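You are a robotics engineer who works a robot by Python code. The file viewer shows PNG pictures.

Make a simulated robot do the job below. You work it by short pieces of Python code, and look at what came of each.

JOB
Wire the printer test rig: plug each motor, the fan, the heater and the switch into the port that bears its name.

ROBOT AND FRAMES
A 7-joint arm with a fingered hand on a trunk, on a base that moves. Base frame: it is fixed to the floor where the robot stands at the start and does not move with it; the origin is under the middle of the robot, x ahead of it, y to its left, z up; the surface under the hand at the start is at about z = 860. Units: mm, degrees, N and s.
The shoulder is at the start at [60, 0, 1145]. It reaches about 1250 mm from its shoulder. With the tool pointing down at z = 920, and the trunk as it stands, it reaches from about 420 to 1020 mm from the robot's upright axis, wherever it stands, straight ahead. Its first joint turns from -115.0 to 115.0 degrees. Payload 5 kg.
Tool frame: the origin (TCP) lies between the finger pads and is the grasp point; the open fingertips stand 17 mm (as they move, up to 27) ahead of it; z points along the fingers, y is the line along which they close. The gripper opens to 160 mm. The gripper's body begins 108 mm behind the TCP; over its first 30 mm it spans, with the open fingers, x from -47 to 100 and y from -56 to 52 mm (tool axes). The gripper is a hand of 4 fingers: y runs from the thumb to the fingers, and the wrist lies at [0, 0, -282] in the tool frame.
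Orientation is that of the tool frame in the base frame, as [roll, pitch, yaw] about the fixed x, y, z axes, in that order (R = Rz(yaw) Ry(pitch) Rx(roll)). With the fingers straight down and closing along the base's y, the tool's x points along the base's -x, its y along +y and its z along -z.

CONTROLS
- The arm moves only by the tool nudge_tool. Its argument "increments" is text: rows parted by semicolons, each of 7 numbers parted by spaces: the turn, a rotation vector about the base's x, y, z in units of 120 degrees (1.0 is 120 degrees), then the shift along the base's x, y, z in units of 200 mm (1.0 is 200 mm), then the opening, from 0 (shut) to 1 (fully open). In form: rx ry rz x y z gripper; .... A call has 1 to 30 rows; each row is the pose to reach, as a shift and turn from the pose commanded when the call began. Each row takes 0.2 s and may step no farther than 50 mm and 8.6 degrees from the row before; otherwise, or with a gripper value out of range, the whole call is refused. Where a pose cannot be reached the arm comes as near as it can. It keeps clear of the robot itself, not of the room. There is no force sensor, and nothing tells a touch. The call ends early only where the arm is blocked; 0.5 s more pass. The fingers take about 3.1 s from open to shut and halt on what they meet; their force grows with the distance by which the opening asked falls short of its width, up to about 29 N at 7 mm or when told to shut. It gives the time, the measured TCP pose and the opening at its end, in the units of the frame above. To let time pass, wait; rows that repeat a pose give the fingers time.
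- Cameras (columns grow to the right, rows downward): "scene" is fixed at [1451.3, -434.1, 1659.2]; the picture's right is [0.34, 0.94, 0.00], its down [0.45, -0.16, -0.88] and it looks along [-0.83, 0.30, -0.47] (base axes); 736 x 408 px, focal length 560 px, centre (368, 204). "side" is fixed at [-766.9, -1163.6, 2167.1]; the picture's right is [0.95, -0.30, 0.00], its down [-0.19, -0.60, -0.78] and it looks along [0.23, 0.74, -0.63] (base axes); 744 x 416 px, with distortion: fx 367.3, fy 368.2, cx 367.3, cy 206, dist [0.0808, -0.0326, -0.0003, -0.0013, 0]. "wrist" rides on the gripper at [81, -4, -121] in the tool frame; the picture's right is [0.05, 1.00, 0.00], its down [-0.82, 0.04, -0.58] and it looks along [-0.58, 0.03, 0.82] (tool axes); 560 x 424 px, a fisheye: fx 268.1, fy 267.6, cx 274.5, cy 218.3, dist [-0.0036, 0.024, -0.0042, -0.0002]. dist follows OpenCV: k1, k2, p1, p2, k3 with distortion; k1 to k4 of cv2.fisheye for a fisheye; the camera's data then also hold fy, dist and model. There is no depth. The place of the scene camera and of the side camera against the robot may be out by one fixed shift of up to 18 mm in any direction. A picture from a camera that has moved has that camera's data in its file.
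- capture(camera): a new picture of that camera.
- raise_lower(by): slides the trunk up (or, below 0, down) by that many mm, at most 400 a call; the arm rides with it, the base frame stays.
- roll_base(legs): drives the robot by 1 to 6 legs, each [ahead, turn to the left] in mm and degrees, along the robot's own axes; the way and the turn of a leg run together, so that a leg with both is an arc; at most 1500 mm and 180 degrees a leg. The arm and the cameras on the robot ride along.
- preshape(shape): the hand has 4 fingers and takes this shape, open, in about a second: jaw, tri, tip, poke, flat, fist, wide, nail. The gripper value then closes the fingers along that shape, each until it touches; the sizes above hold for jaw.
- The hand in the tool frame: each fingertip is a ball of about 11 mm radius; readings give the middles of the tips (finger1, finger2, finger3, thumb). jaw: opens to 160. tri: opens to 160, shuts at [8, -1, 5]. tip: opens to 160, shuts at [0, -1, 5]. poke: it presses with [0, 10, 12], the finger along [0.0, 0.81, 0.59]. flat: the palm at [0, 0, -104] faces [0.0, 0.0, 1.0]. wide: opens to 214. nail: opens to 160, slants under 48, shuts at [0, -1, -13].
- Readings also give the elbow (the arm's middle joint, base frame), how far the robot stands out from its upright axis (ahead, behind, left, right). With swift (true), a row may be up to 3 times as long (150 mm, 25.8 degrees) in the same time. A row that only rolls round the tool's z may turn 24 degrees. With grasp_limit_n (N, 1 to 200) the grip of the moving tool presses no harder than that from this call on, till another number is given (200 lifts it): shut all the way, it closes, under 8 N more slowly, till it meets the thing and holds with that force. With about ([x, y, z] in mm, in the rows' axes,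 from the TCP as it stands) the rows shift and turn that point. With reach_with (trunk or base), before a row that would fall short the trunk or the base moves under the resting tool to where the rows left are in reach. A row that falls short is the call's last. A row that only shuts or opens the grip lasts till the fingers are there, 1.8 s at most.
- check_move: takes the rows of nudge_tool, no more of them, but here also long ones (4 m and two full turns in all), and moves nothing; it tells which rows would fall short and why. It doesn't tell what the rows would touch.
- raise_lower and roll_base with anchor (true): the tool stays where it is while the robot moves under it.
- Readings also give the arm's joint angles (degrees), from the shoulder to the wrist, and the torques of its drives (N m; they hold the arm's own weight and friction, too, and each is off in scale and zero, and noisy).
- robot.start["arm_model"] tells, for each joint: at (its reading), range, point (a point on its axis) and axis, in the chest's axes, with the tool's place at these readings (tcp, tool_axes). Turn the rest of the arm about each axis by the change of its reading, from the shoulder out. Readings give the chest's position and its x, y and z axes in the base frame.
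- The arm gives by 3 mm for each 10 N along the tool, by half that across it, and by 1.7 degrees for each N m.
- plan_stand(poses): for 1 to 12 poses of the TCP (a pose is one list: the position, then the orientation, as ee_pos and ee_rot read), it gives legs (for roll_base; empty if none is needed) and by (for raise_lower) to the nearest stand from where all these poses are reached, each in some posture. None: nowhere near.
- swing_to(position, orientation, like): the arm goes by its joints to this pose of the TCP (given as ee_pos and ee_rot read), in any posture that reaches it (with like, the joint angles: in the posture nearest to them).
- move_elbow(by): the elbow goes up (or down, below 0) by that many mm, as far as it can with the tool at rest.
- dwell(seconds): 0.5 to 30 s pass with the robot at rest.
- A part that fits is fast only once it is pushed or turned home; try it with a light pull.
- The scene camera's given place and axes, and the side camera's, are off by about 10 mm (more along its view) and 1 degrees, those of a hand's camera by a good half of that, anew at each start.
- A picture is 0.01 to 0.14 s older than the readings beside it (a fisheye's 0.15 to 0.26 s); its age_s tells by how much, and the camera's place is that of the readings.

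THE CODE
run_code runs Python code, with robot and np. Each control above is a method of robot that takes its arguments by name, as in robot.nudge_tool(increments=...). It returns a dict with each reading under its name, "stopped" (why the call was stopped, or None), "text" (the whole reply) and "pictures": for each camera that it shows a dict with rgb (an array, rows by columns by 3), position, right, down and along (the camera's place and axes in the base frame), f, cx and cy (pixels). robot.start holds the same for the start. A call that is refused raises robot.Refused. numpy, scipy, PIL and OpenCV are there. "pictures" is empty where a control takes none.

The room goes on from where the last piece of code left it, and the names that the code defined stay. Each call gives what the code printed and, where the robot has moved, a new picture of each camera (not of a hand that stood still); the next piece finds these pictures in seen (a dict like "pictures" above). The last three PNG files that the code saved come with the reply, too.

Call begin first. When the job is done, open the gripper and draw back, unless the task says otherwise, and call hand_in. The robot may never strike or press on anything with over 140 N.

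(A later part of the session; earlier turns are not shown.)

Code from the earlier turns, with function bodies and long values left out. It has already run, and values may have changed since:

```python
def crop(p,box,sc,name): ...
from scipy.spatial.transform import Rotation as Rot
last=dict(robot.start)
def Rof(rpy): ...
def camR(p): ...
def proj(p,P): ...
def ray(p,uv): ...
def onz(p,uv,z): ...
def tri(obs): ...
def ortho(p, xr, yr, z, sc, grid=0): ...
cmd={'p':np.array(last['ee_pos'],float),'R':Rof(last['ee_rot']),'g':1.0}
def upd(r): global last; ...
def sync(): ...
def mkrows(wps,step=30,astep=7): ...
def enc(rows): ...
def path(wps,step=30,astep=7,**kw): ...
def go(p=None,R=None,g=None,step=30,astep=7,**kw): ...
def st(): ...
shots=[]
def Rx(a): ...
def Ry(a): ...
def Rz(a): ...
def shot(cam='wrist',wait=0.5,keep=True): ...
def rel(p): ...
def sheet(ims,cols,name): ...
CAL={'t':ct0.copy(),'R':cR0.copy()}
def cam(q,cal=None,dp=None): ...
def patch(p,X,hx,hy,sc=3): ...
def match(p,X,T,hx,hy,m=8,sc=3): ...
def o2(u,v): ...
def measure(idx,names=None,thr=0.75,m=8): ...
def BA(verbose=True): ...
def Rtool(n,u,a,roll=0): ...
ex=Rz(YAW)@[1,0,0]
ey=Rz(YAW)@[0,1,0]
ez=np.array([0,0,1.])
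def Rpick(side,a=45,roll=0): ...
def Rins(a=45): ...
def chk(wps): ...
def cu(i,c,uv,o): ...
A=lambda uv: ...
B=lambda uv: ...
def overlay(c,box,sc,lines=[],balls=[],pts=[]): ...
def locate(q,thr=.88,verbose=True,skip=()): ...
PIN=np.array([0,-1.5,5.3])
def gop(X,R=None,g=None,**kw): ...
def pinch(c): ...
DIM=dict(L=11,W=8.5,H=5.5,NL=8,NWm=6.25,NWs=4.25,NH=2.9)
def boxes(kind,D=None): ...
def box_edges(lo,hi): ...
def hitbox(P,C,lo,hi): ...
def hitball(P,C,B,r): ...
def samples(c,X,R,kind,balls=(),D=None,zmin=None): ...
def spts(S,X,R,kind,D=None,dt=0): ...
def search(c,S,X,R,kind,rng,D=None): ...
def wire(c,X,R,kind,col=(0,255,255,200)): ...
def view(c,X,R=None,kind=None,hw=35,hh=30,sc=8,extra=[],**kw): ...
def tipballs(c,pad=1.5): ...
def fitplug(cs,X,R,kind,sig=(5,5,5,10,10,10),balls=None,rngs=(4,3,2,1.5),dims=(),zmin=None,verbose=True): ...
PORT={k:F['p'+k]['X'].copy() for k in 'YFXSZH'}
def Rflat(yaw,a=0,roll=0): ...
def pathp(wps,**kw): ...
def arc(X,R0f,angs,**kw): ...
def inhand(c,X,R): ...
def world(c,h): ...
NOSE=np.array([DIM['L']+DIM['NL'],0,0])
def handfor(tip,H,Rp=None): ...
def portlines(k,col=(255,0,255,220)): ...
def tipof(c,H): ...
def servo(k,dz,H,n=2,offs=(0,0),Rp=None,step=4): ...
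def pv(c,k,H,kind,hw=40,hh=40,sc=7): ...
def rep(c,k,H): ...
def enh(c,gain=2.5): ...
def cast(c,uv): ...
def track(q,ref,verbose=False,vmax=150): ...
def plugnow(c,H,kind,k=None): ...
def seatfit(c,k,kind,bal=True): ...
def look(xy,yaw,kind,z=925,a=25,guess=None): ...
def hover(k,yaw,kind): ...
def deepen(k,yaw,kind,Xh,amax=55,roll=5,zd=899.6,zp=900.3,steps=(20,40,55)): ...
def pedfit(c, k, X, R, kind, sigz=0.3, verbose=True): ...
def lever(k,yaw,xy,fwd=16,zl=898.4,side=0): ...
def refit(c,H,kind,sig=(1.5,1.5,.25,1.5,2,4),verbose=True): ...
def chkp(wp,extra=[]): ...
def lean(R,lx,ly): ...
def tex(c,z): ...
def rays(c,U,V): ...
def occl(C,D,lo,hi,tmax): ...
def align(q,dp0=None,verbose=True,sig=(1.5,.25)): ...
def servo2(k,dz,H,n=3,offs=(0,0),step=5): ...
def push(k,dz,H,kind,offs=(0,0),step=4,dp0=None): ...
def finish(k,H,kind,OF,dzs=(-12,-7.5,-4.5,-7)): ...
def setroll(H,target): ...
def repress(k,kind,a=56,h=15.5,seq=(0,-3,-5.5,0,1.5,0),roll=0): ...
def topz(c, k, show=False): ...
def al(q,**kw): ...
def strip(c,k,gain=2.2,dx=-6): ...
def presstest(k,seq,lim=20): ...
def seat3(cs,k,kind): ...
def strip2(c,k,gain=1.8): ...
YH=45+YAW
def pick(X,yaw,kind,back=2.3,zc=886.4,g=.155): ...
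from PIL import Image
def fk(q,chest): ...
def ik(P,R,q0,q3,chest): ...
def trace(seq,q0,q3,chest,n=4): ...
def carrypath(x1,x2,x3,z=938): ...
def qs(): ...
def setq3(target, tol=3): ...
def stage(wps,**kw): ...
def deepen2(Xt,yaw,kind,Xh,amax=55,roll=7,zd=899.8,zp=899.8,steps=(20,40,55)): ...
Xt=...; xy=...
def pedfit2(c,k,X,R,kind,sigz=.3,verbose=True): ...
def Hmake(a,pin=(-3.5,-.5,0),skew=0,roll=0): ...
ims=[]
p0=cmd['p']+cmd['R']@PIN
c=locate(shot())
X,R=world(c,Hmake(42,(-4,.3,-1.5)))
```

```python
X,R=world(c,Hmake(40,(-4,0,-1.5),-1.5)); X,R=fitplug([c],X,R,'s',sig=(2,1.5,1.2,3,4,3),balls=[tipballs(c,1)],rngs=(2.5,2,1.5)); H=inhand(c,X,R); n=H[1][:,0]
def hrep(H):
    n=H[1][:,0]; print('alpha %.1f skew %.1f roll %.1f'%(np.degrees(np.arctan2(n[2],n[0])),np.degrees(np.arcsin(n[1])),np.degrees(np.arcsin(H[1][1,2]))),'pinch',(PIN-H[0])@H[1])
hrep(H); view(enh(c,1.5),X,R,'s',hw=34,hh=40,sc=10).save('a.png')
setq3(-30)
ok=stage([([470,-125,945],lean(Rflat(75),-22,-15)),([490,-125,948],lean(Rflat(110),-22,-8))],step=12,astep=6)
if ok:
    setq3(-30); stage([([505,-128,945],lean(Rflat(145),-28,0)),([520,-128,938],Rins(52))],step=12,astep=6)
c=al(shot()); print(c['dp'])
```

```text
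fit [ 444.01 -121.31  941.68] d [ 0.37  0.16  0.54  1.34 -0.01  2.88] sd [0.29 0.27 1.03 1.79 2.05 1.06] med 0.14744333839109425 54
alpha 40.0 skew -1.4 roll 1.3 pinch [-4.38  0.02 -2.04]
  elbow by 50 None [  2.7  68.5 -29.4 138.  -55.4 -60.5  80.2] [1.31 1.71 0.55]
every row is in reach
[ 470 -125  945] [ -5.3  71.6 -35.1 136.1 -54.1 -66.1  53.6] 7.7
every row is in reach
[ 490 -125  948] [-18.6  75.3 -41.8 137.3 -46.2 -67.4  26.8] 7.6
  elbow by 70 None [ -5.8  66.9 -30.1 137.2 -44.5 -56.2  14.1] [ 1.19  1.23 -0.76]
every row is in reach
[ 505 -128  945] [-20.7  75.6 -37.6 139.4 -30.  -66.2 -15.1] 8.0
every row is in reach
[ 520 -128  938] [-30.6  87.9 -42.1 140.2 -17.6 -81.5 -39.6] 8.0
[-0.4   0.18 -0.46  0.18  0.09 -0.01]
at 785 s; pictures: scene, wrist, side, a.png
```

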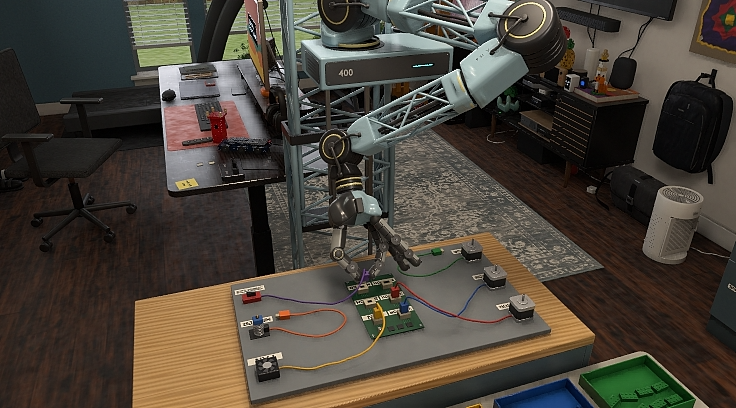

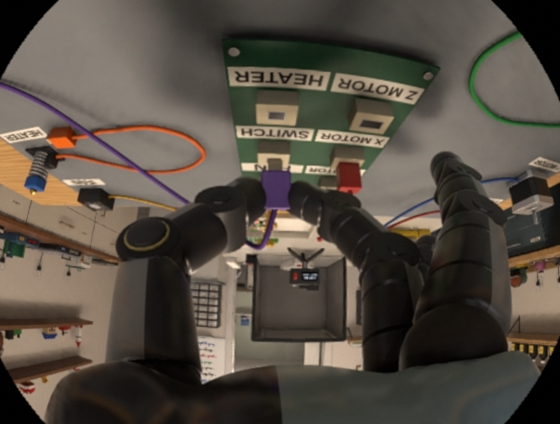

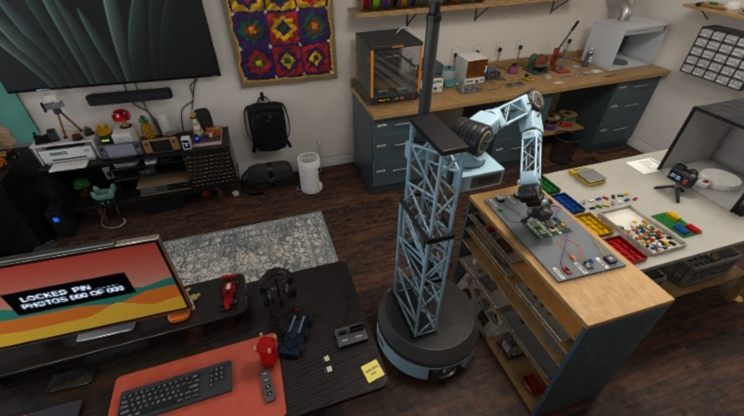

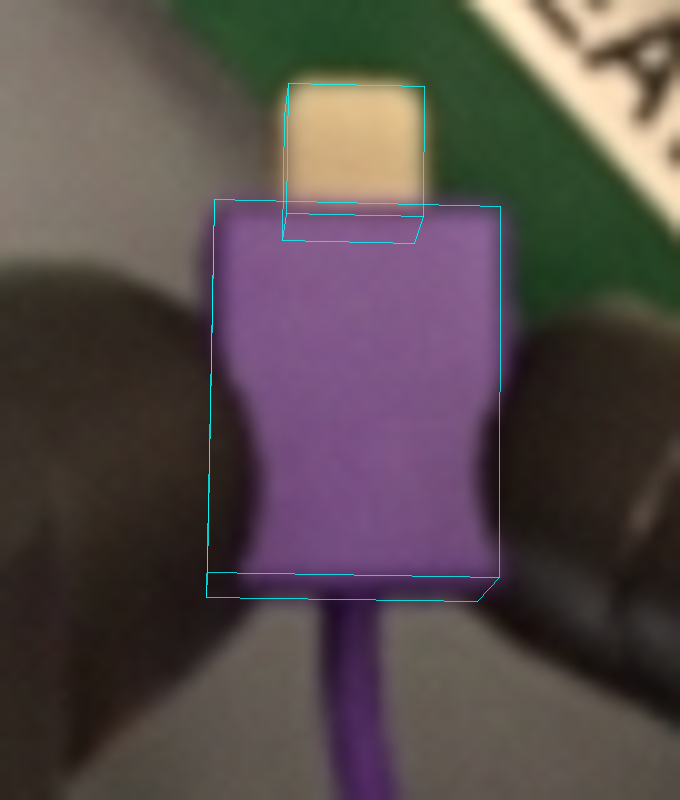

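```python
H=refit(c,H,'s'); Rh_=Rins(52)
def tipgo(T,H,Rh_,corr=0,**kw): return go(np.array(T,float)-Rh_@(H[0]+H[1]@NOSE)+corr,Rh_,**kw)
T0=PORT['H']+ex*(9.5+3.2+3.5)
tipgo(T0+[0,0,12],H,Rh_,step=8); c=al(shot()); corr=-c['dp'][:3]; print(c['dp'],qs())
tipgo(T0+[0,0,3],H,Rh_,corr,step=4); c=al(shot()); e=tipof(c,H)-PORT['H']; print('tip',e@ex,e@ey,e[2]); ims=[pv(enh(c,1.8),'H',H,'s')]
tipgo(T0+[0,0,-3],H,Rh_,corr,step=2); c=al(shot()); e=tipof(c,H)-PORT['H']; print('tip',e@ex,e@ey,e[2],last['joint torques']); ims.append(pv(enh(c,1.8),'H',H,'s'))
p0=cmd['p'].copy()
for d in (5,8):
    go(p0-ex*d,step=1); c=al(shot()); e=tipof(c,H)-PORT['H']; print('tip rigid',e@ex,e@ey,e[2],c['dp'][:3],last['joint torques'],c['gap']); ims.append(pv(enh(c,1.8),'H',H,'s'))
sheet(ims,2,'a.png')
```

```text
fit [ 516.67 -127.43  933.65] d [ 0.03 -0.33  0.03  0.96 -0.47  1.4 ] sd [0.15 0.24 0.25 1.19 1.56 1.1 ] med 0.13717705171069525 62
alpha 39.44796487246119 skew -2.766098519678474 roll 2.312394310240662 pinch in plug [-4.41  0.42 -2.04]
[-0.74  0.79  0.63  0.03  0.08 -0.1 ] [-30.4  88.7 -41.2 138.9 -16.7 -80.9 -39.7]
tip 15.876525574853789 0.07944160338328596 3.17362171833463
tip 16.950628967794678 0.29339035400231905 -3.526101950663019 [-0.13, -31.69, -10.5, 9.02, 0.78, -0.89, 0.39]
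tip rigid 11.577555111965529 -0.1334301010759971 -3.4049594544303545 [-0.24  0.69  0.21] [-0.74, -31.91, -10.71, 8.99, 0.68, -0.97, 0.52] 8.0
tip rigid 8.71706224665751 -0.17983729162388032 -3.5477786628647436 [-0.12  0.56  0.07] [0.8, -30.25, -9.8, 9.17, 0.61, -0.83, 0.5] 8.0
at 793 s; pictures: scene, wrist, side, a.png
```

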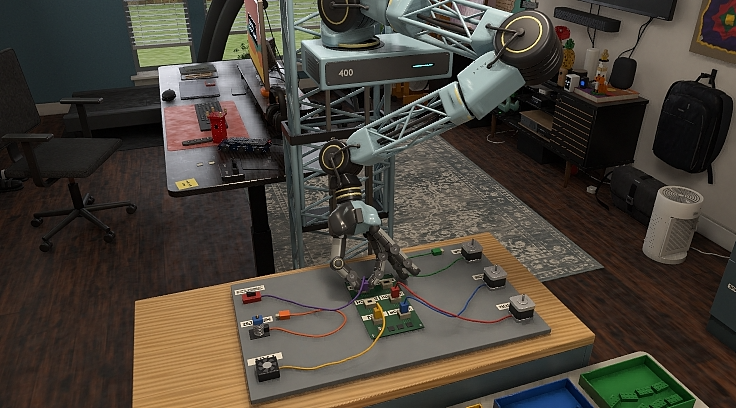

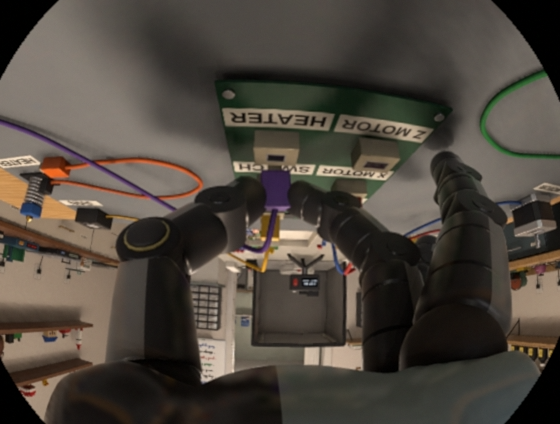

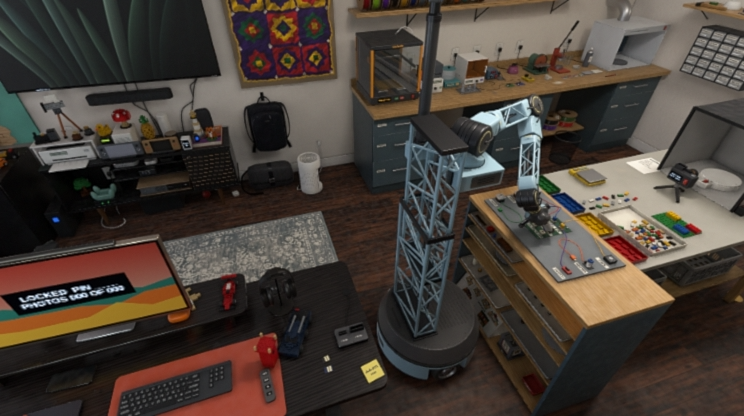

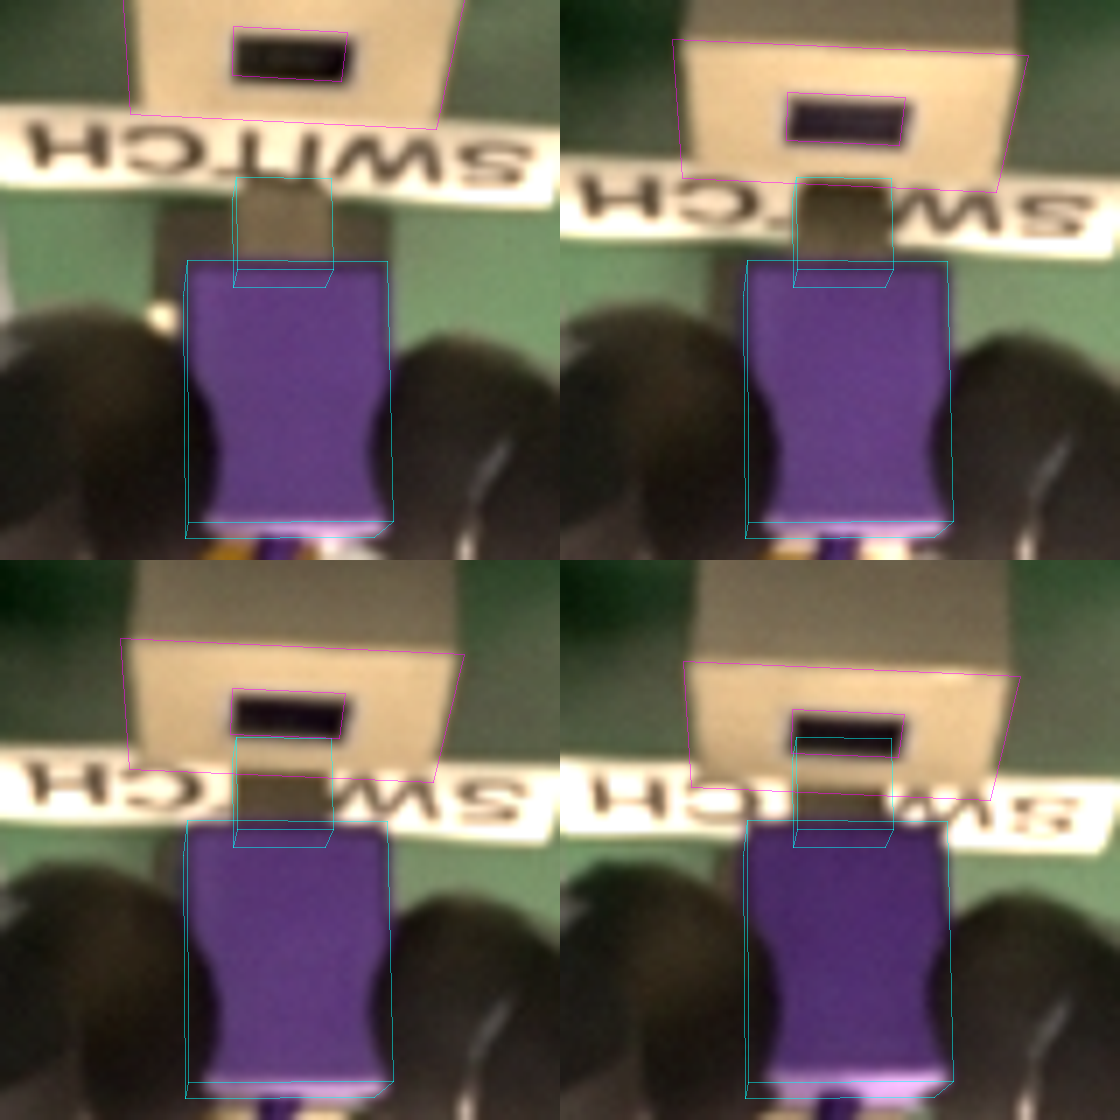

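```python
X,R=world(c,Hmake(49,(-4.4,.4,-2),-2.7,1)); X,R=fitplug([c],X,R,'s',sig=(1.5,1.5,.8,2,5,3),balls=[tipballs(c,.5)],zmin=894,rngs=(2.5,2,1.5)); H=inhand(c,X,R); hrep(H)
e=X+R@[18.3,0,3.2]-PORT['H']; print('nose top edge rel port',e@ex,e@ey,e[2]); ims=[view(enh(c,1.8),X,R,'s',hw=34,hh=40,sc=8)]
go(cmd['p']+ex*2.5,step=1.5); go(cmd['p']+[0,0,14],step=4); go(g=.03,grasp_limit_n=12)
c=al(shot(wait=1)); H=refit(c,H,'s',sig=(1.5,1.5,.25,1.5,3,4)); print(c['gap']); ims.append(view(enh(c,1.8),*world(c,H),'s',hw=34,hh=40,sc=8)); sheet(ims,2,'a.png')
```

```text
fit [ 513.19 -127.65  907.18] d [-0.42  0.27 -0.   -0.46 -1.8   2.75] sd [0.41 0.24 0.74 1.91 2.19 1.27] med 0.09464721233707947 47
alpha 47.2 skew -0.0 roll 0.5 pinch [-4.03  0.34 -1.87]
nose top edge rel port 8.69117126992893 0.7938240668440621 -3.63442642580128
fit [ 515.82 -128.03  920.47] d [ 0.11 -0.08  0.01  0.81 -1.24  3.15] sd [0.17 0.25 0.25 1.3  2.35 1.  ] med 0.15792959156396935 57
alpha 45.8742080369222 skew -3.1539397296913427 roll 1.339662631627388 pinch in plug [-4.15  0.62 -1.79]
7.4
at 796 s; pictures: scene, wrist, side, a.png
```

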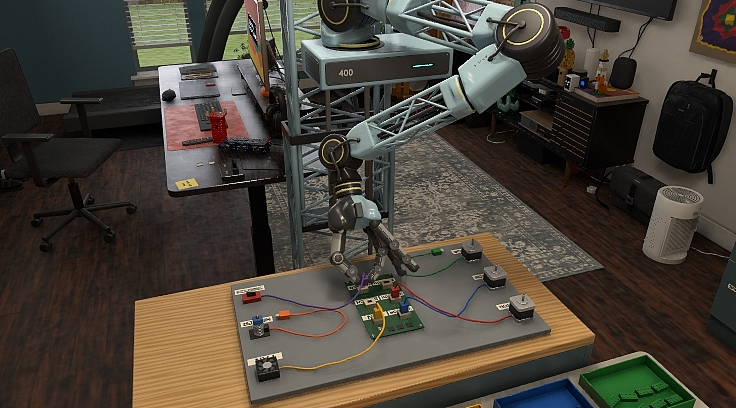

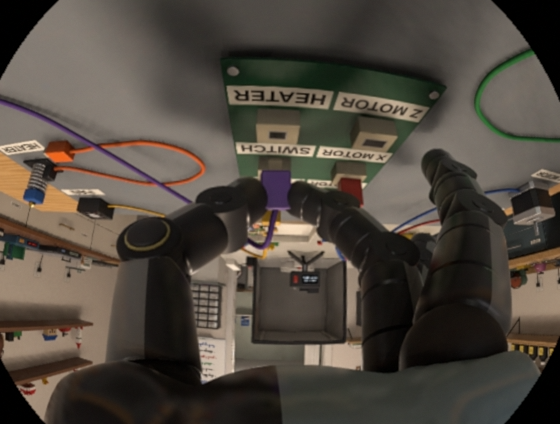

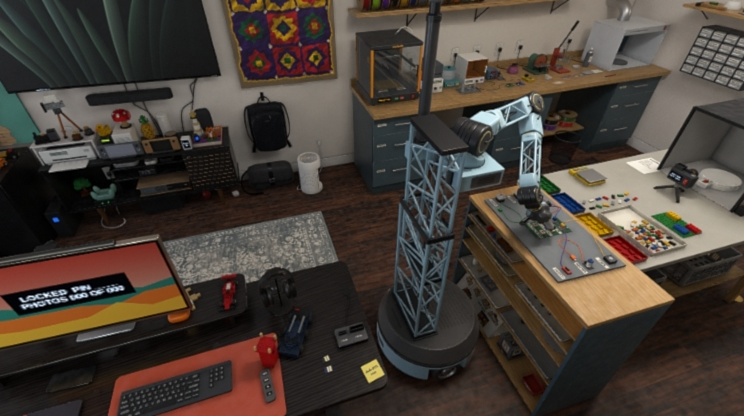

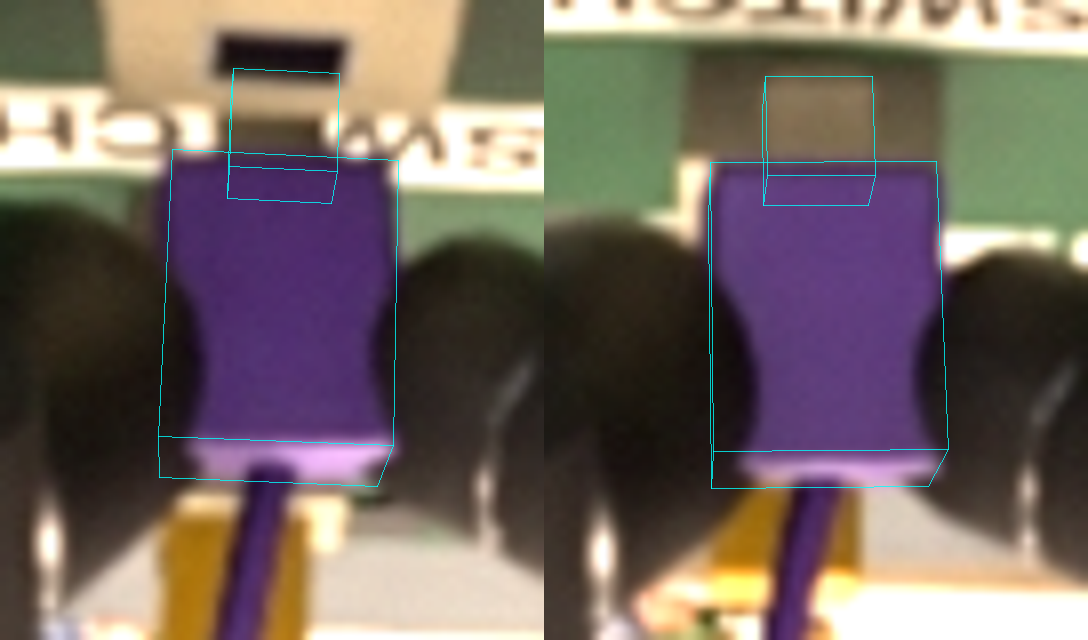

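```python
def fitH(c,a,pin,skew=-2,zmin=None):
    X,R=world(c,Hmake(a,pin,skew)); X,R=fitplug([c],X,R,'s',sig=(1.5,1.5,.3,1.5,5,3),balls=[tipballs(c,.5)],zmin=zmin,rngs=(2,1.5,1.2),verbose=False); H=inhand(c,X,R); hrep(H); return H
H=fitH(c,41,(-4.2,.5,-1.9)); ims=[view(enh(c,1.8),*world(c,H),'s',hw=26,hh=40,sc=8)]
go(g=.04,grasp_limit_n=5)
tipgo(T0+[0,0,3],H,Rh_,corr,step=4); tipgo(T0+[0,0,-3],H,Rh_,corr,step=2); p0=cmd['p'].copy()
go(p0-ex*10.5,step=1); c=al(shot(wait=1.5)); e=tipof(c,H)-PORT['H']; print('tip rigid',e@ex,e@ey,e[2],c['dp'][:3],last['joint torques'],c['gap'])
H1=fitH(c,55,(-4.2,.5,-1.9),zmin=894); ims.append(view(enh(c,1.8),*world(c,H1),'s',hw=26,hh=40,sc=8))
go(p0-ex*3,step=1); go(cmd['p']+[0,0,12],step=3); c=al(shot(wait=1)); H2=fitH(c,50,(-4.2,.5,-1.9)); ims.append(view(enh(c,1.8),*world(c,H2),'s',hw=26,hh=40,sc=8)); print(c['gap'])
sheet(ims,3,'a.png')
```

```text
alpha 40.8 skew -1.7 roll 0.2 pinch [-4.37  0.56 -1.92]
tip rigid 5.850062631037359 -0.8919451605710677 -3.312791217075983 [-0.56 -0.1   0.31] [0.6, -30.72, -10.15, 9.2, 0.59, -0.7, 0.47] 8.2
alpha 56.2 skew -0.1 roll -0.2 pinch [-3.57  0.58 -1.99]
alpha 48.3 skew -1.0 roll -0.3 pinch [-4.01  0.2  -1.83]
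8.2
at 807 s; pictures: scene, wrist, side, a.png
```

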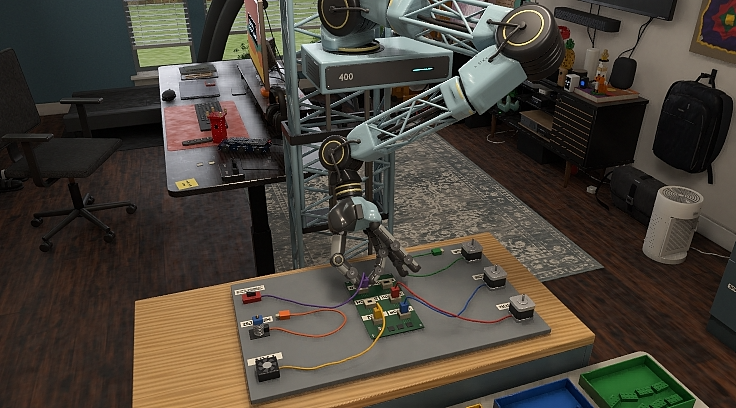

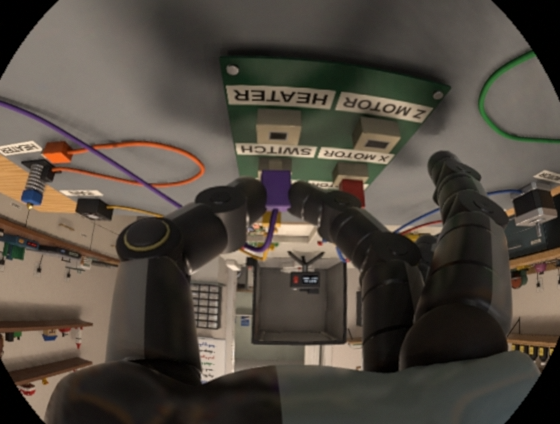

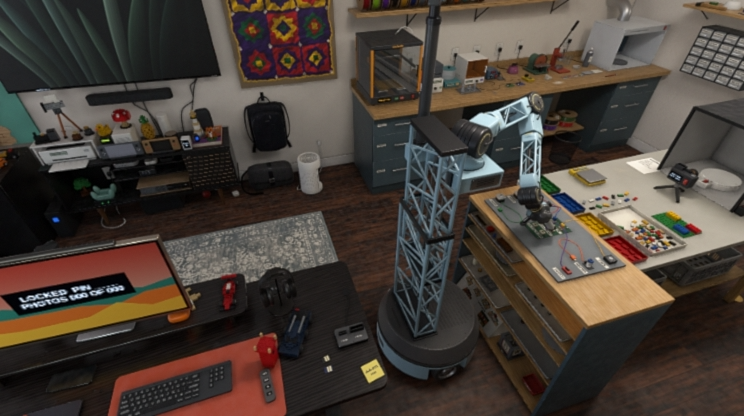

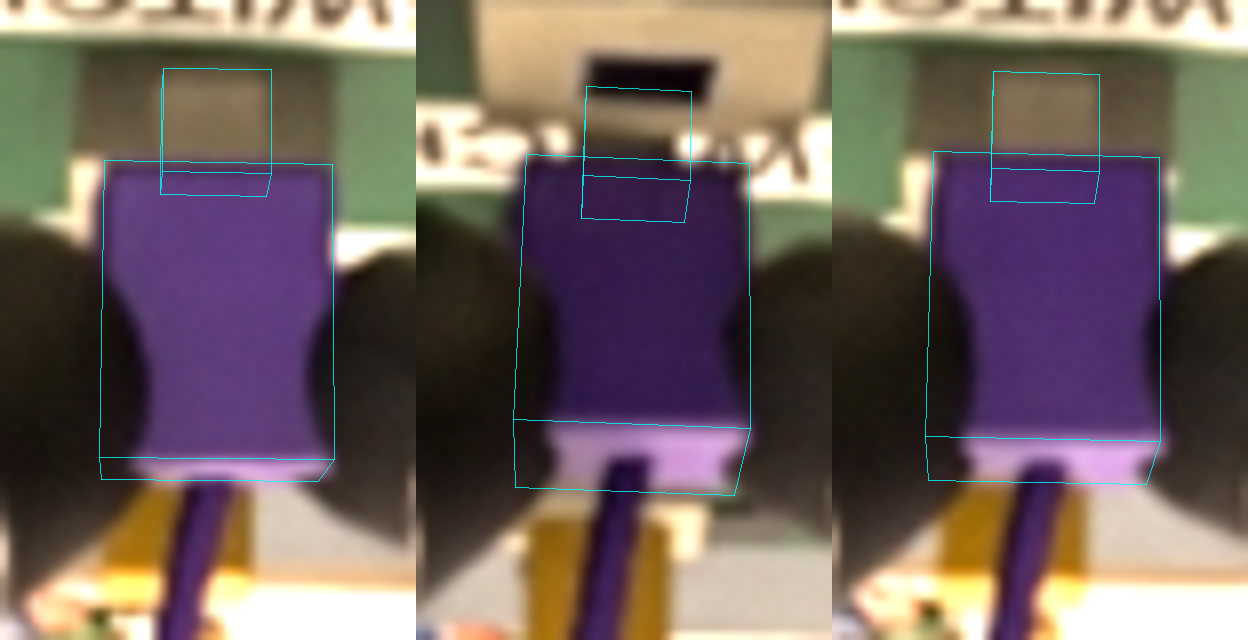

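```python
c1=cam(shots[-2]); X1,R1=world(c1,H1); e=(PORT['H']+9.5*ex-X1)@R1; print('port edge in plug frame',e,'(touching means z=3.2)')
go(g=.03,grasp_limit_n=12); c=al(shot(wait=1)); H=fitH(c,48.3,(-4.0,.2,-1.3))
P,R=handfor(PORT['S']+[0,0,18],H); print(P,Rot.from_matrix(R).as_euler('xyz',degrees=True))
if chkp([],[(cmd['p']+[0,0,10],R),(P,R),(P-[0,0,30],R)]):
    go(cmd['p']+[0,0,10],step=5); go(P,R,step=8,astep=3); c=al(shot()); print(c['dp'],qs(),c['gap'])
    H=refit(c,H,'s'); pv(enh(c,1.8),'S',H,'s',hw=60,hh=55,sc=7).save('a.png')
```

```text
port edge in plug frame [14.73 -0.25  2.04] (touching means z=3.2)
alpha 48.6 skew 0.1 roll -0.1 pinch [-4.15 -0.45 -1.37]
[ 552.57 -127.43  937.3 ] [-179.84   41.42  178.56]
every row is in reach
[ 0.2   0.09 -0.52  0.02 -0.12 -0.  ] [-30.1  87.  -42.1 137.5 -15.4 -80.8 -39.8] 7.5
fit [ 554.85 -129.32  928.62] d [ 0.03 -0.03  0.03  0.12 -0.35  0.17] sd [0.16 0.23 0.25 1.41 1.22 1.05] med 0.2064335179383109 59
alpha 48.232208129741494 skew -0.05289395105477987 roll 0.018651421960752576 pinch in plug [-4.19 -0.41 -1.37]
at 812 s; pictures: scene, wrist, side, a.png
```

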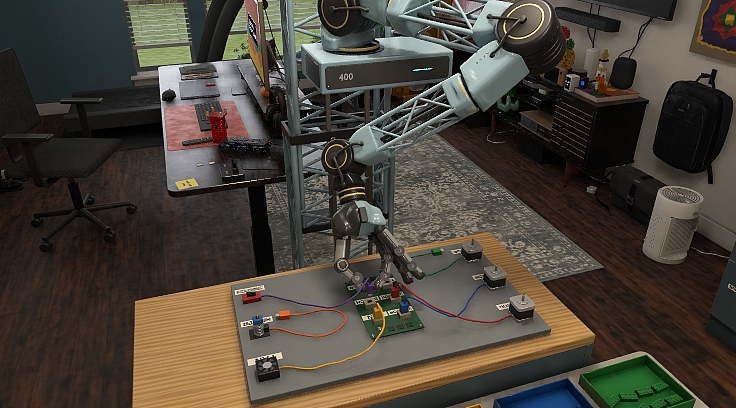

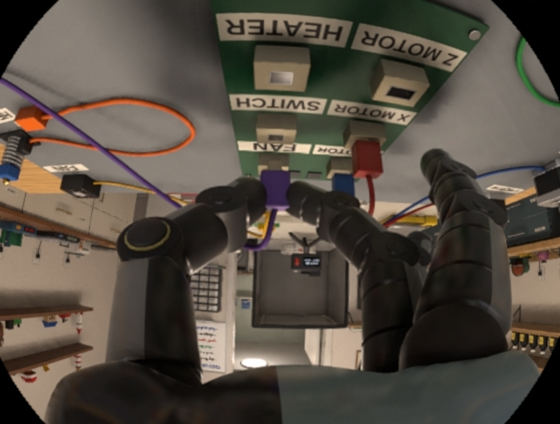

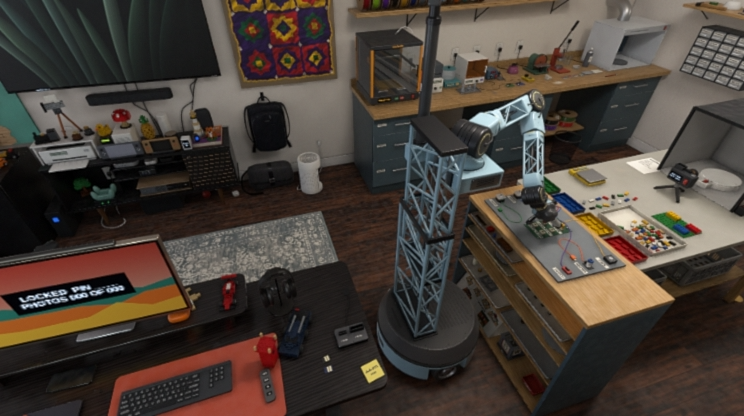

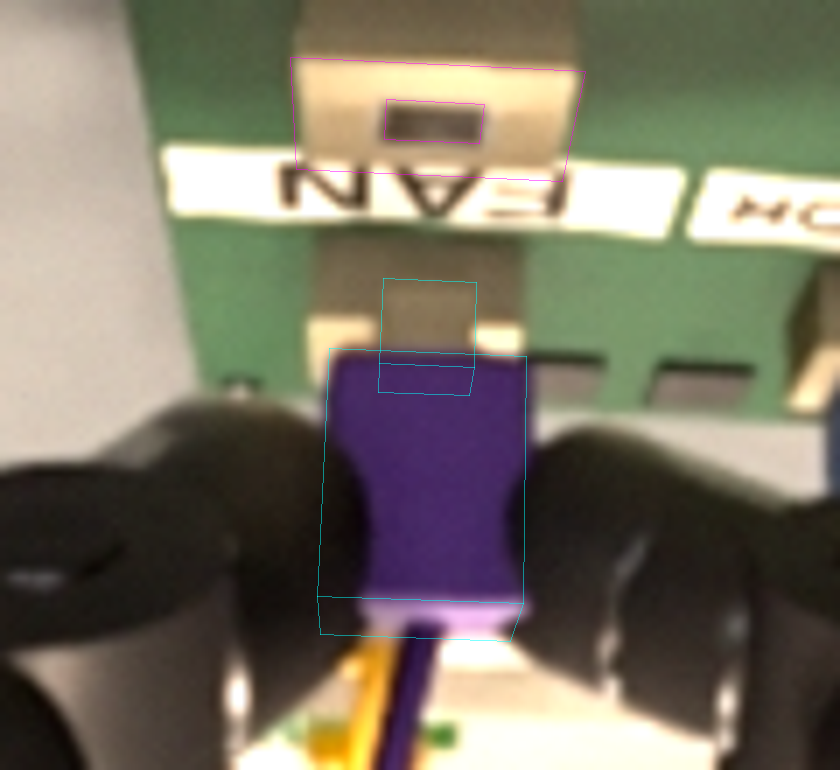

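```python
v=H[0]-CAL['t']; v/=np.linalg.norm(v); H=(H[0]+.3*v,H[1]); hrep(H)
servo.corr=-c['dp'][:3]; OF=(.1,.1)
c=servo2('S',8,H,n=1,offs=OF); c=servo2('S',2.5,H,offs=OF)
H2=refit(c,H,'s'); pv(enh(c,1.8),'S',H,'s',hw=50,hh=45,sc=9).save('a.png')
```

```text
alpha 48.2 skew -0.1 roll 0.0 pinch [-4.29 -0.4  -1.09]
tip rel [-0.18  0.07  7.97] dp [-0.06  0.05 -0.55  0.04  0.04 -0.04] corr [-0.2  -0.09  0.52] [-32.88, -10.31, 7.56]
tip rel [0.   0.16 2.64] dp [ 0.15  0.12 -0.38  0.08  0.09 -0.05] corr [-0.2  -0.09  0.52] [-32.67, -12.12, 8.06]
fit [ 554.67 -129.45  914.15] d [-0.34  0.14  0.03  0.12  1.45  0.12] sd [0.19 0.26 0.25 1.29 1.18 0.95] med 0.18626396235425113 60
alpha 49.67954578134112 skew -0.17735276561706606 roll 0.14043156946039712 pinch in plug [-3.92 -0.53 -1.21]
at 814 s; pictures: scene, wrist, side, a.png
```

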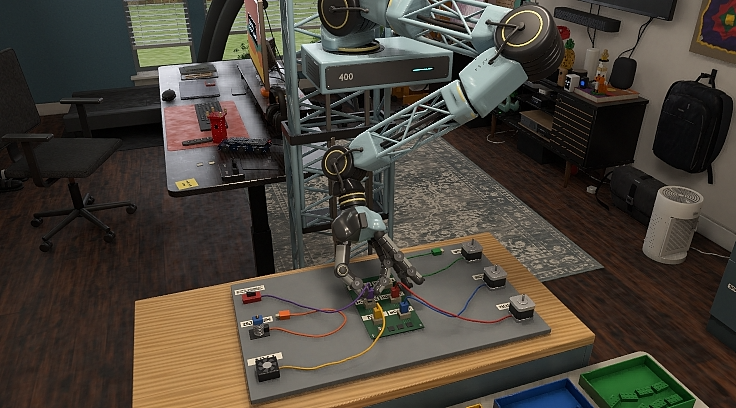

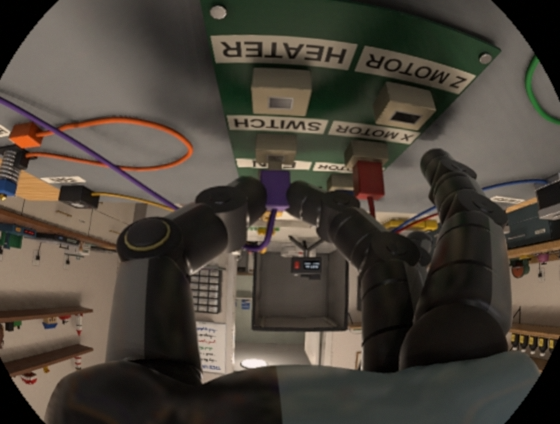

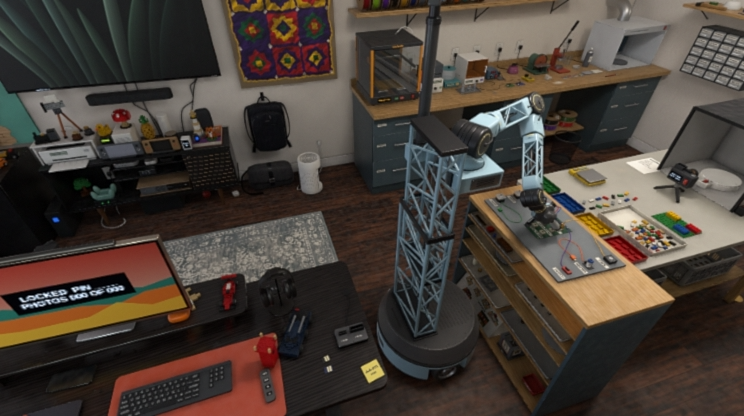

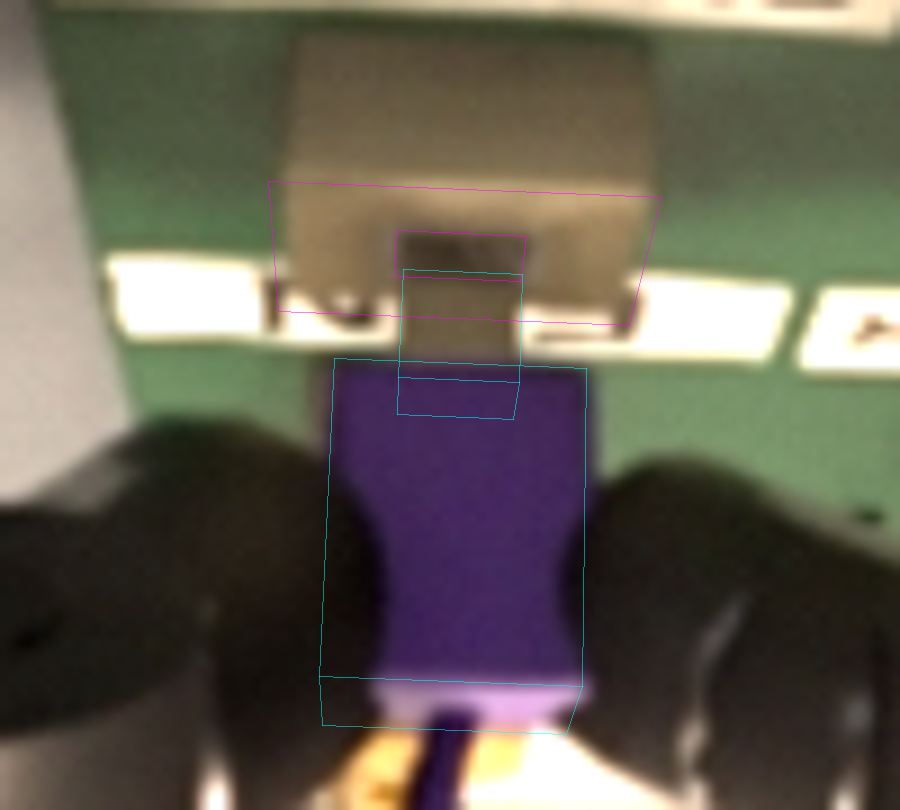

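```python
ims=[]
for dz in (.5,-1.5,-3.5):
    c,im=push('S',dz,H,'s',OF,step=2); ims.append(im)
sheet(ims,3,'a.png')
```

```text
dz 0.5 rigid tip [0.01 0.3  0.81] defl [-0.02  0.18  0.32] gap 7.5 tq [-31.1, -11.62, 8.55] | fit tip [-0.27 -0.03  0.96] ang [-0.07 -0.58  2.17]
dz -1.5 rigid tip [-0.    0.42 -0.77] defl [-0.04  0.31  0.73] gap 7.6 tq [-31.08, -9.89, 7.6] | fit tip [ 0.02  0.3  -0.48] ang [0.52 0.16 0.16]
dz -3.5 rigid tip [ 0.03  0.47 -1.99] defl [0.   0.34 1.52] gap 8.3 tq [-30.04, -9.23, 7.58] | fit tip [ 0.31  0.37 -1.38] ang [0.42 0.79 1.52]
at 817 s; pictures: scene, wrist, side, a.png
```

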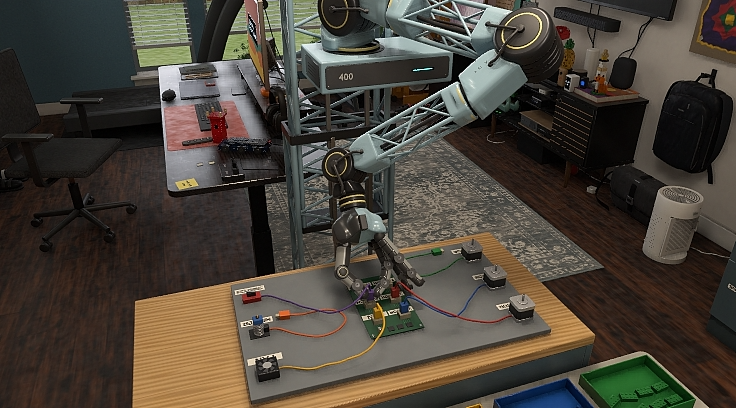

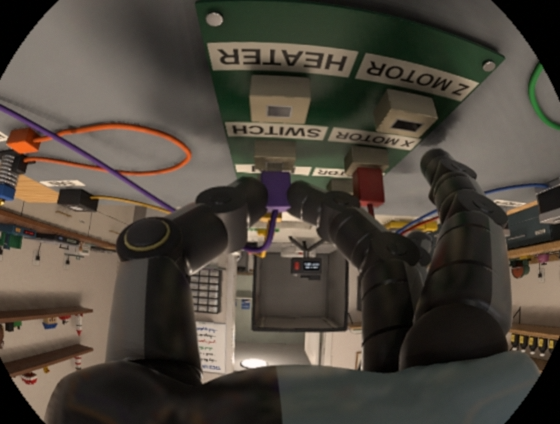

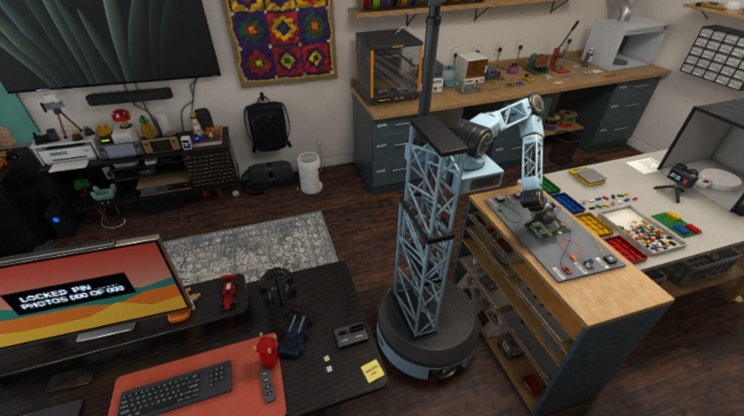

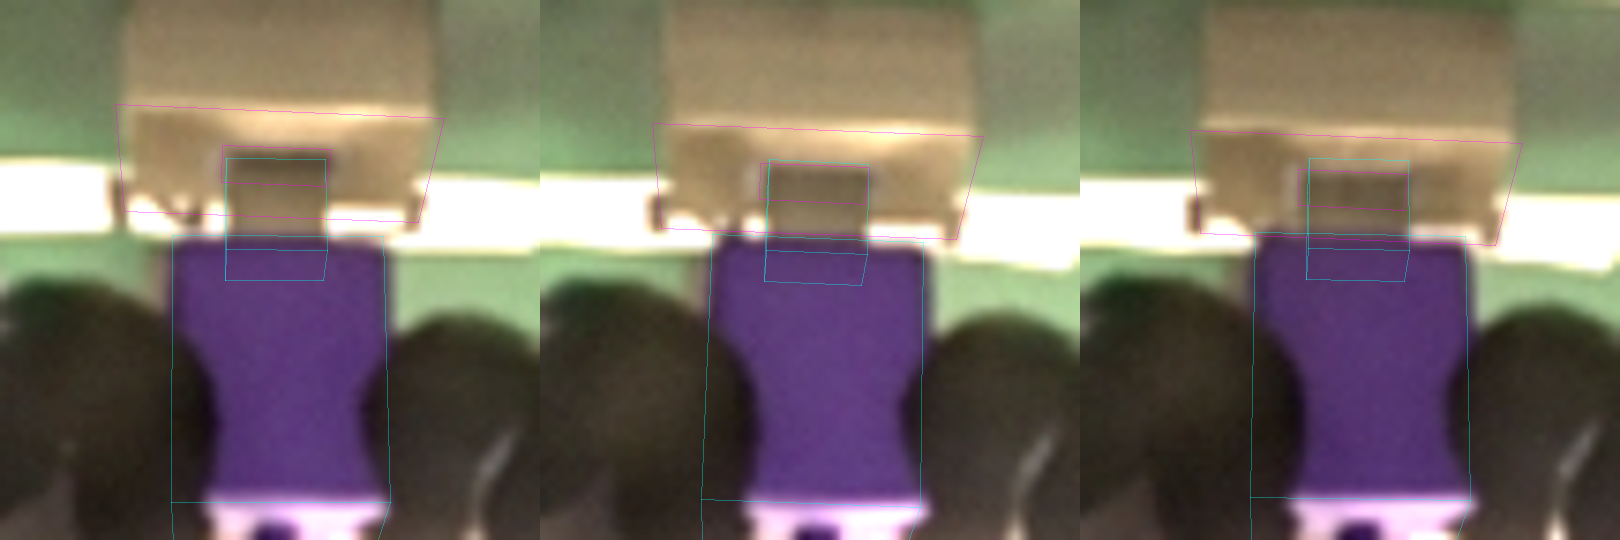

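```python
ims=[]
for dz in (-5.0,):
    c,im=push('S',dz,H,'s',OF,step=1); ims.append(im)
print(c['tips'],c['dp'],last['joint torques'])
ims.append(view(enh(c,2.2),PORT['X']+[0,-10,20],hw=54,hh=54,sc=5))
sheet(ims,2,'a.png')
q=robot.capture(camera='scene')['pictures']['scene']; Image.fromarray(q['rgb']).crop((320,250,440,330)).resize((1200,800),Image.BICUBIC).save('b.png')
```

```text
dz -5.0 rigid tip [ 0.    0.32 -2.51] defl [-0.01  0.22  2.5 ] gap 8.7 tq [-28.83, -8.37, 8.07] | fit tip [ 0.19  0.07 -1.53] ang [1.34 0.79 3.44]
[[30.0, 93.9, 3.9], [0.4, 13.3, 5.4], [-30.6, 101.8, 1.6], [0.1, -16.5, 3.1]] [ 0.19  0.3   1.97  0.02  0.18 -0.04] [0.19, -28.83, -8.37, 8.07, -0.14, -0.22, 0.44]
at 818 s; pictures: scene, wrist, side, a.png, b.png
```

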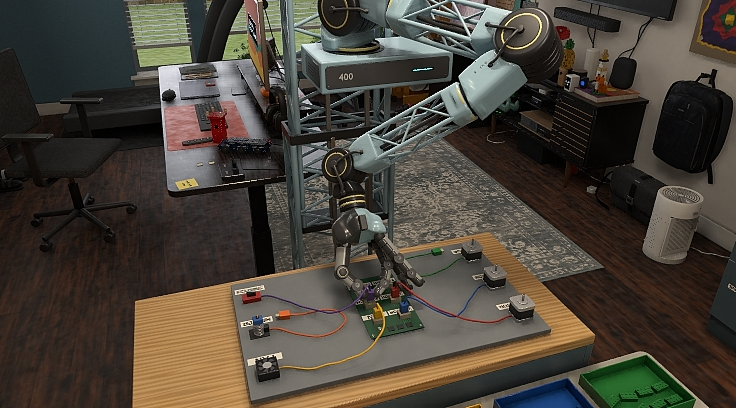

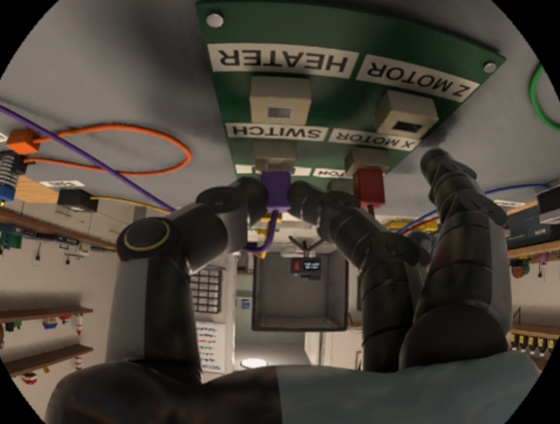

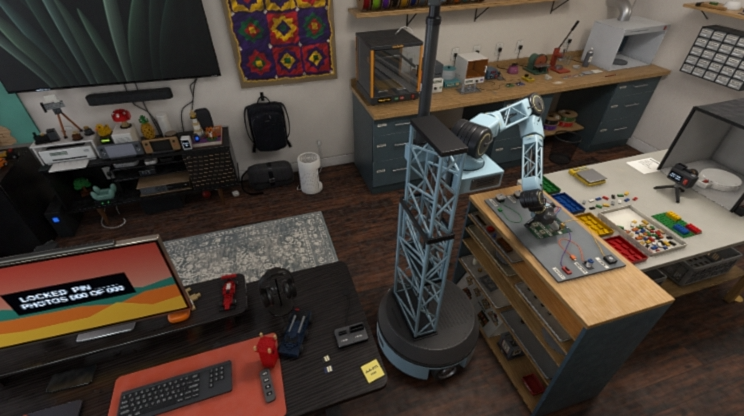

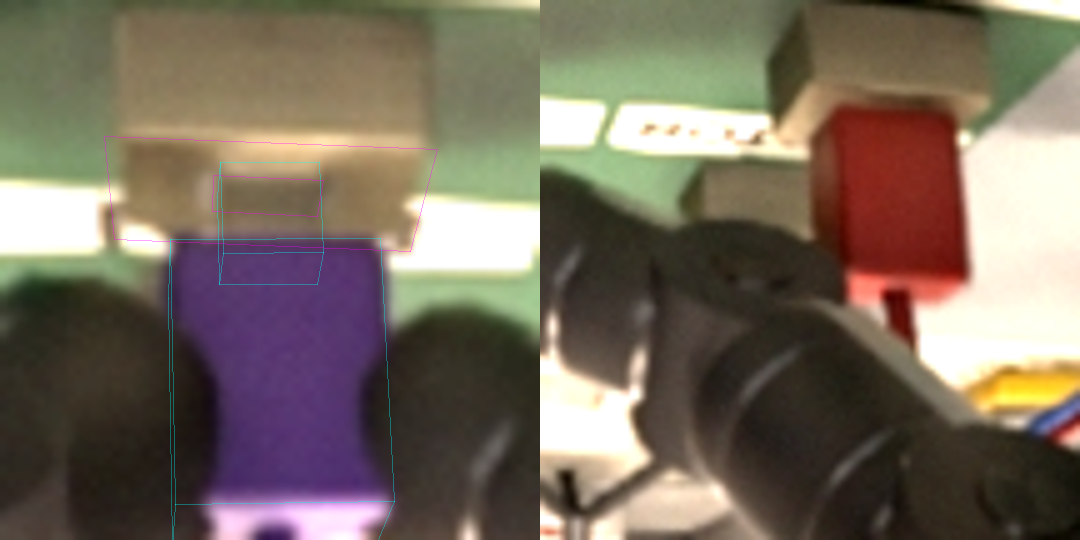

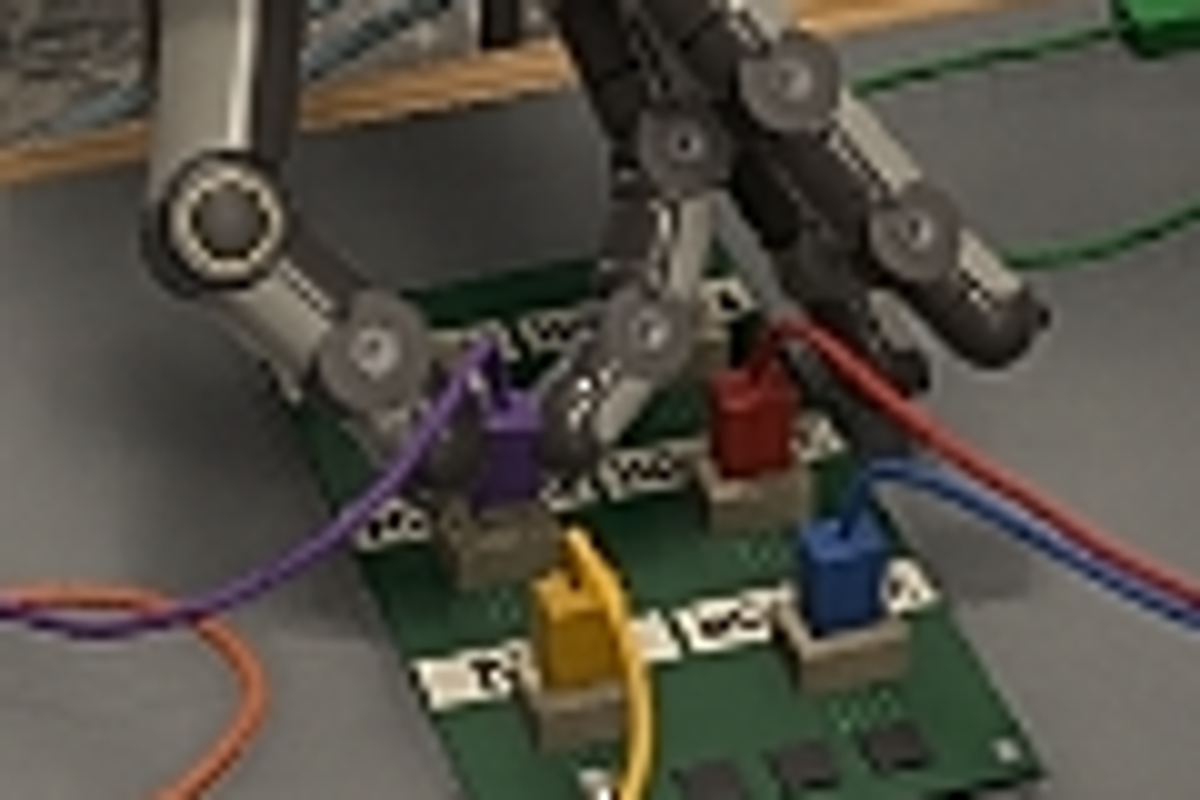

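```python
ims=[]
c,im=push('S',-1,H,'s',OF,step=1.5)
OF=(.1,-.45)
for dz in (0.5,-2,-4):
    c,im=push('S',dz,H,'s',OF,step=1); ims.append(view(enh(c,2.6),PORT['S']+[0,0,2],hw=24,hh=18,sc=11))
sheet(ims,3,'a.png')
```

```text
dz -1.0 rigid tip [-1.38  0.27 -0.15] defl [-1.44  0.18  0.86] gap 8.7 tq [-32.24, -11.15, 8.81] | fit tip [-1.22  0.19  0.09] ang [0.43 0.78 2.05]
dz 0.5 rigid tip [-1.07 -0.22  1.42] defl [-1.04  0.26  0.93] gap 8.7 tq [-32.72, -10.9, 7.87] | fit tip [-2.09 -0.26  1.45] ang [ 1.65 -3.04  3.58]
dz -2.0 rigid tip [-0.47 -0.32 -0.67] defl [-0.51  0.18  1.33] gap 8.7 tq [-29.46, -10.0, 7.46] | fit tip [-0.23  0.29 -0.13] ang [0.68 0.8  0.17]
dz -4.0 rigid tip [-0.07 -0.33 -2.06] defl [-0.12  0.13  1.95] gap 8.8 tq [-30.11, -9.76, 8.3] | fit tip [ 0.02  0.34 -1.21] ang [-0.04  0.39  0.5 ]
at 823 s; pictures: scene, wrist, side, a.png
```

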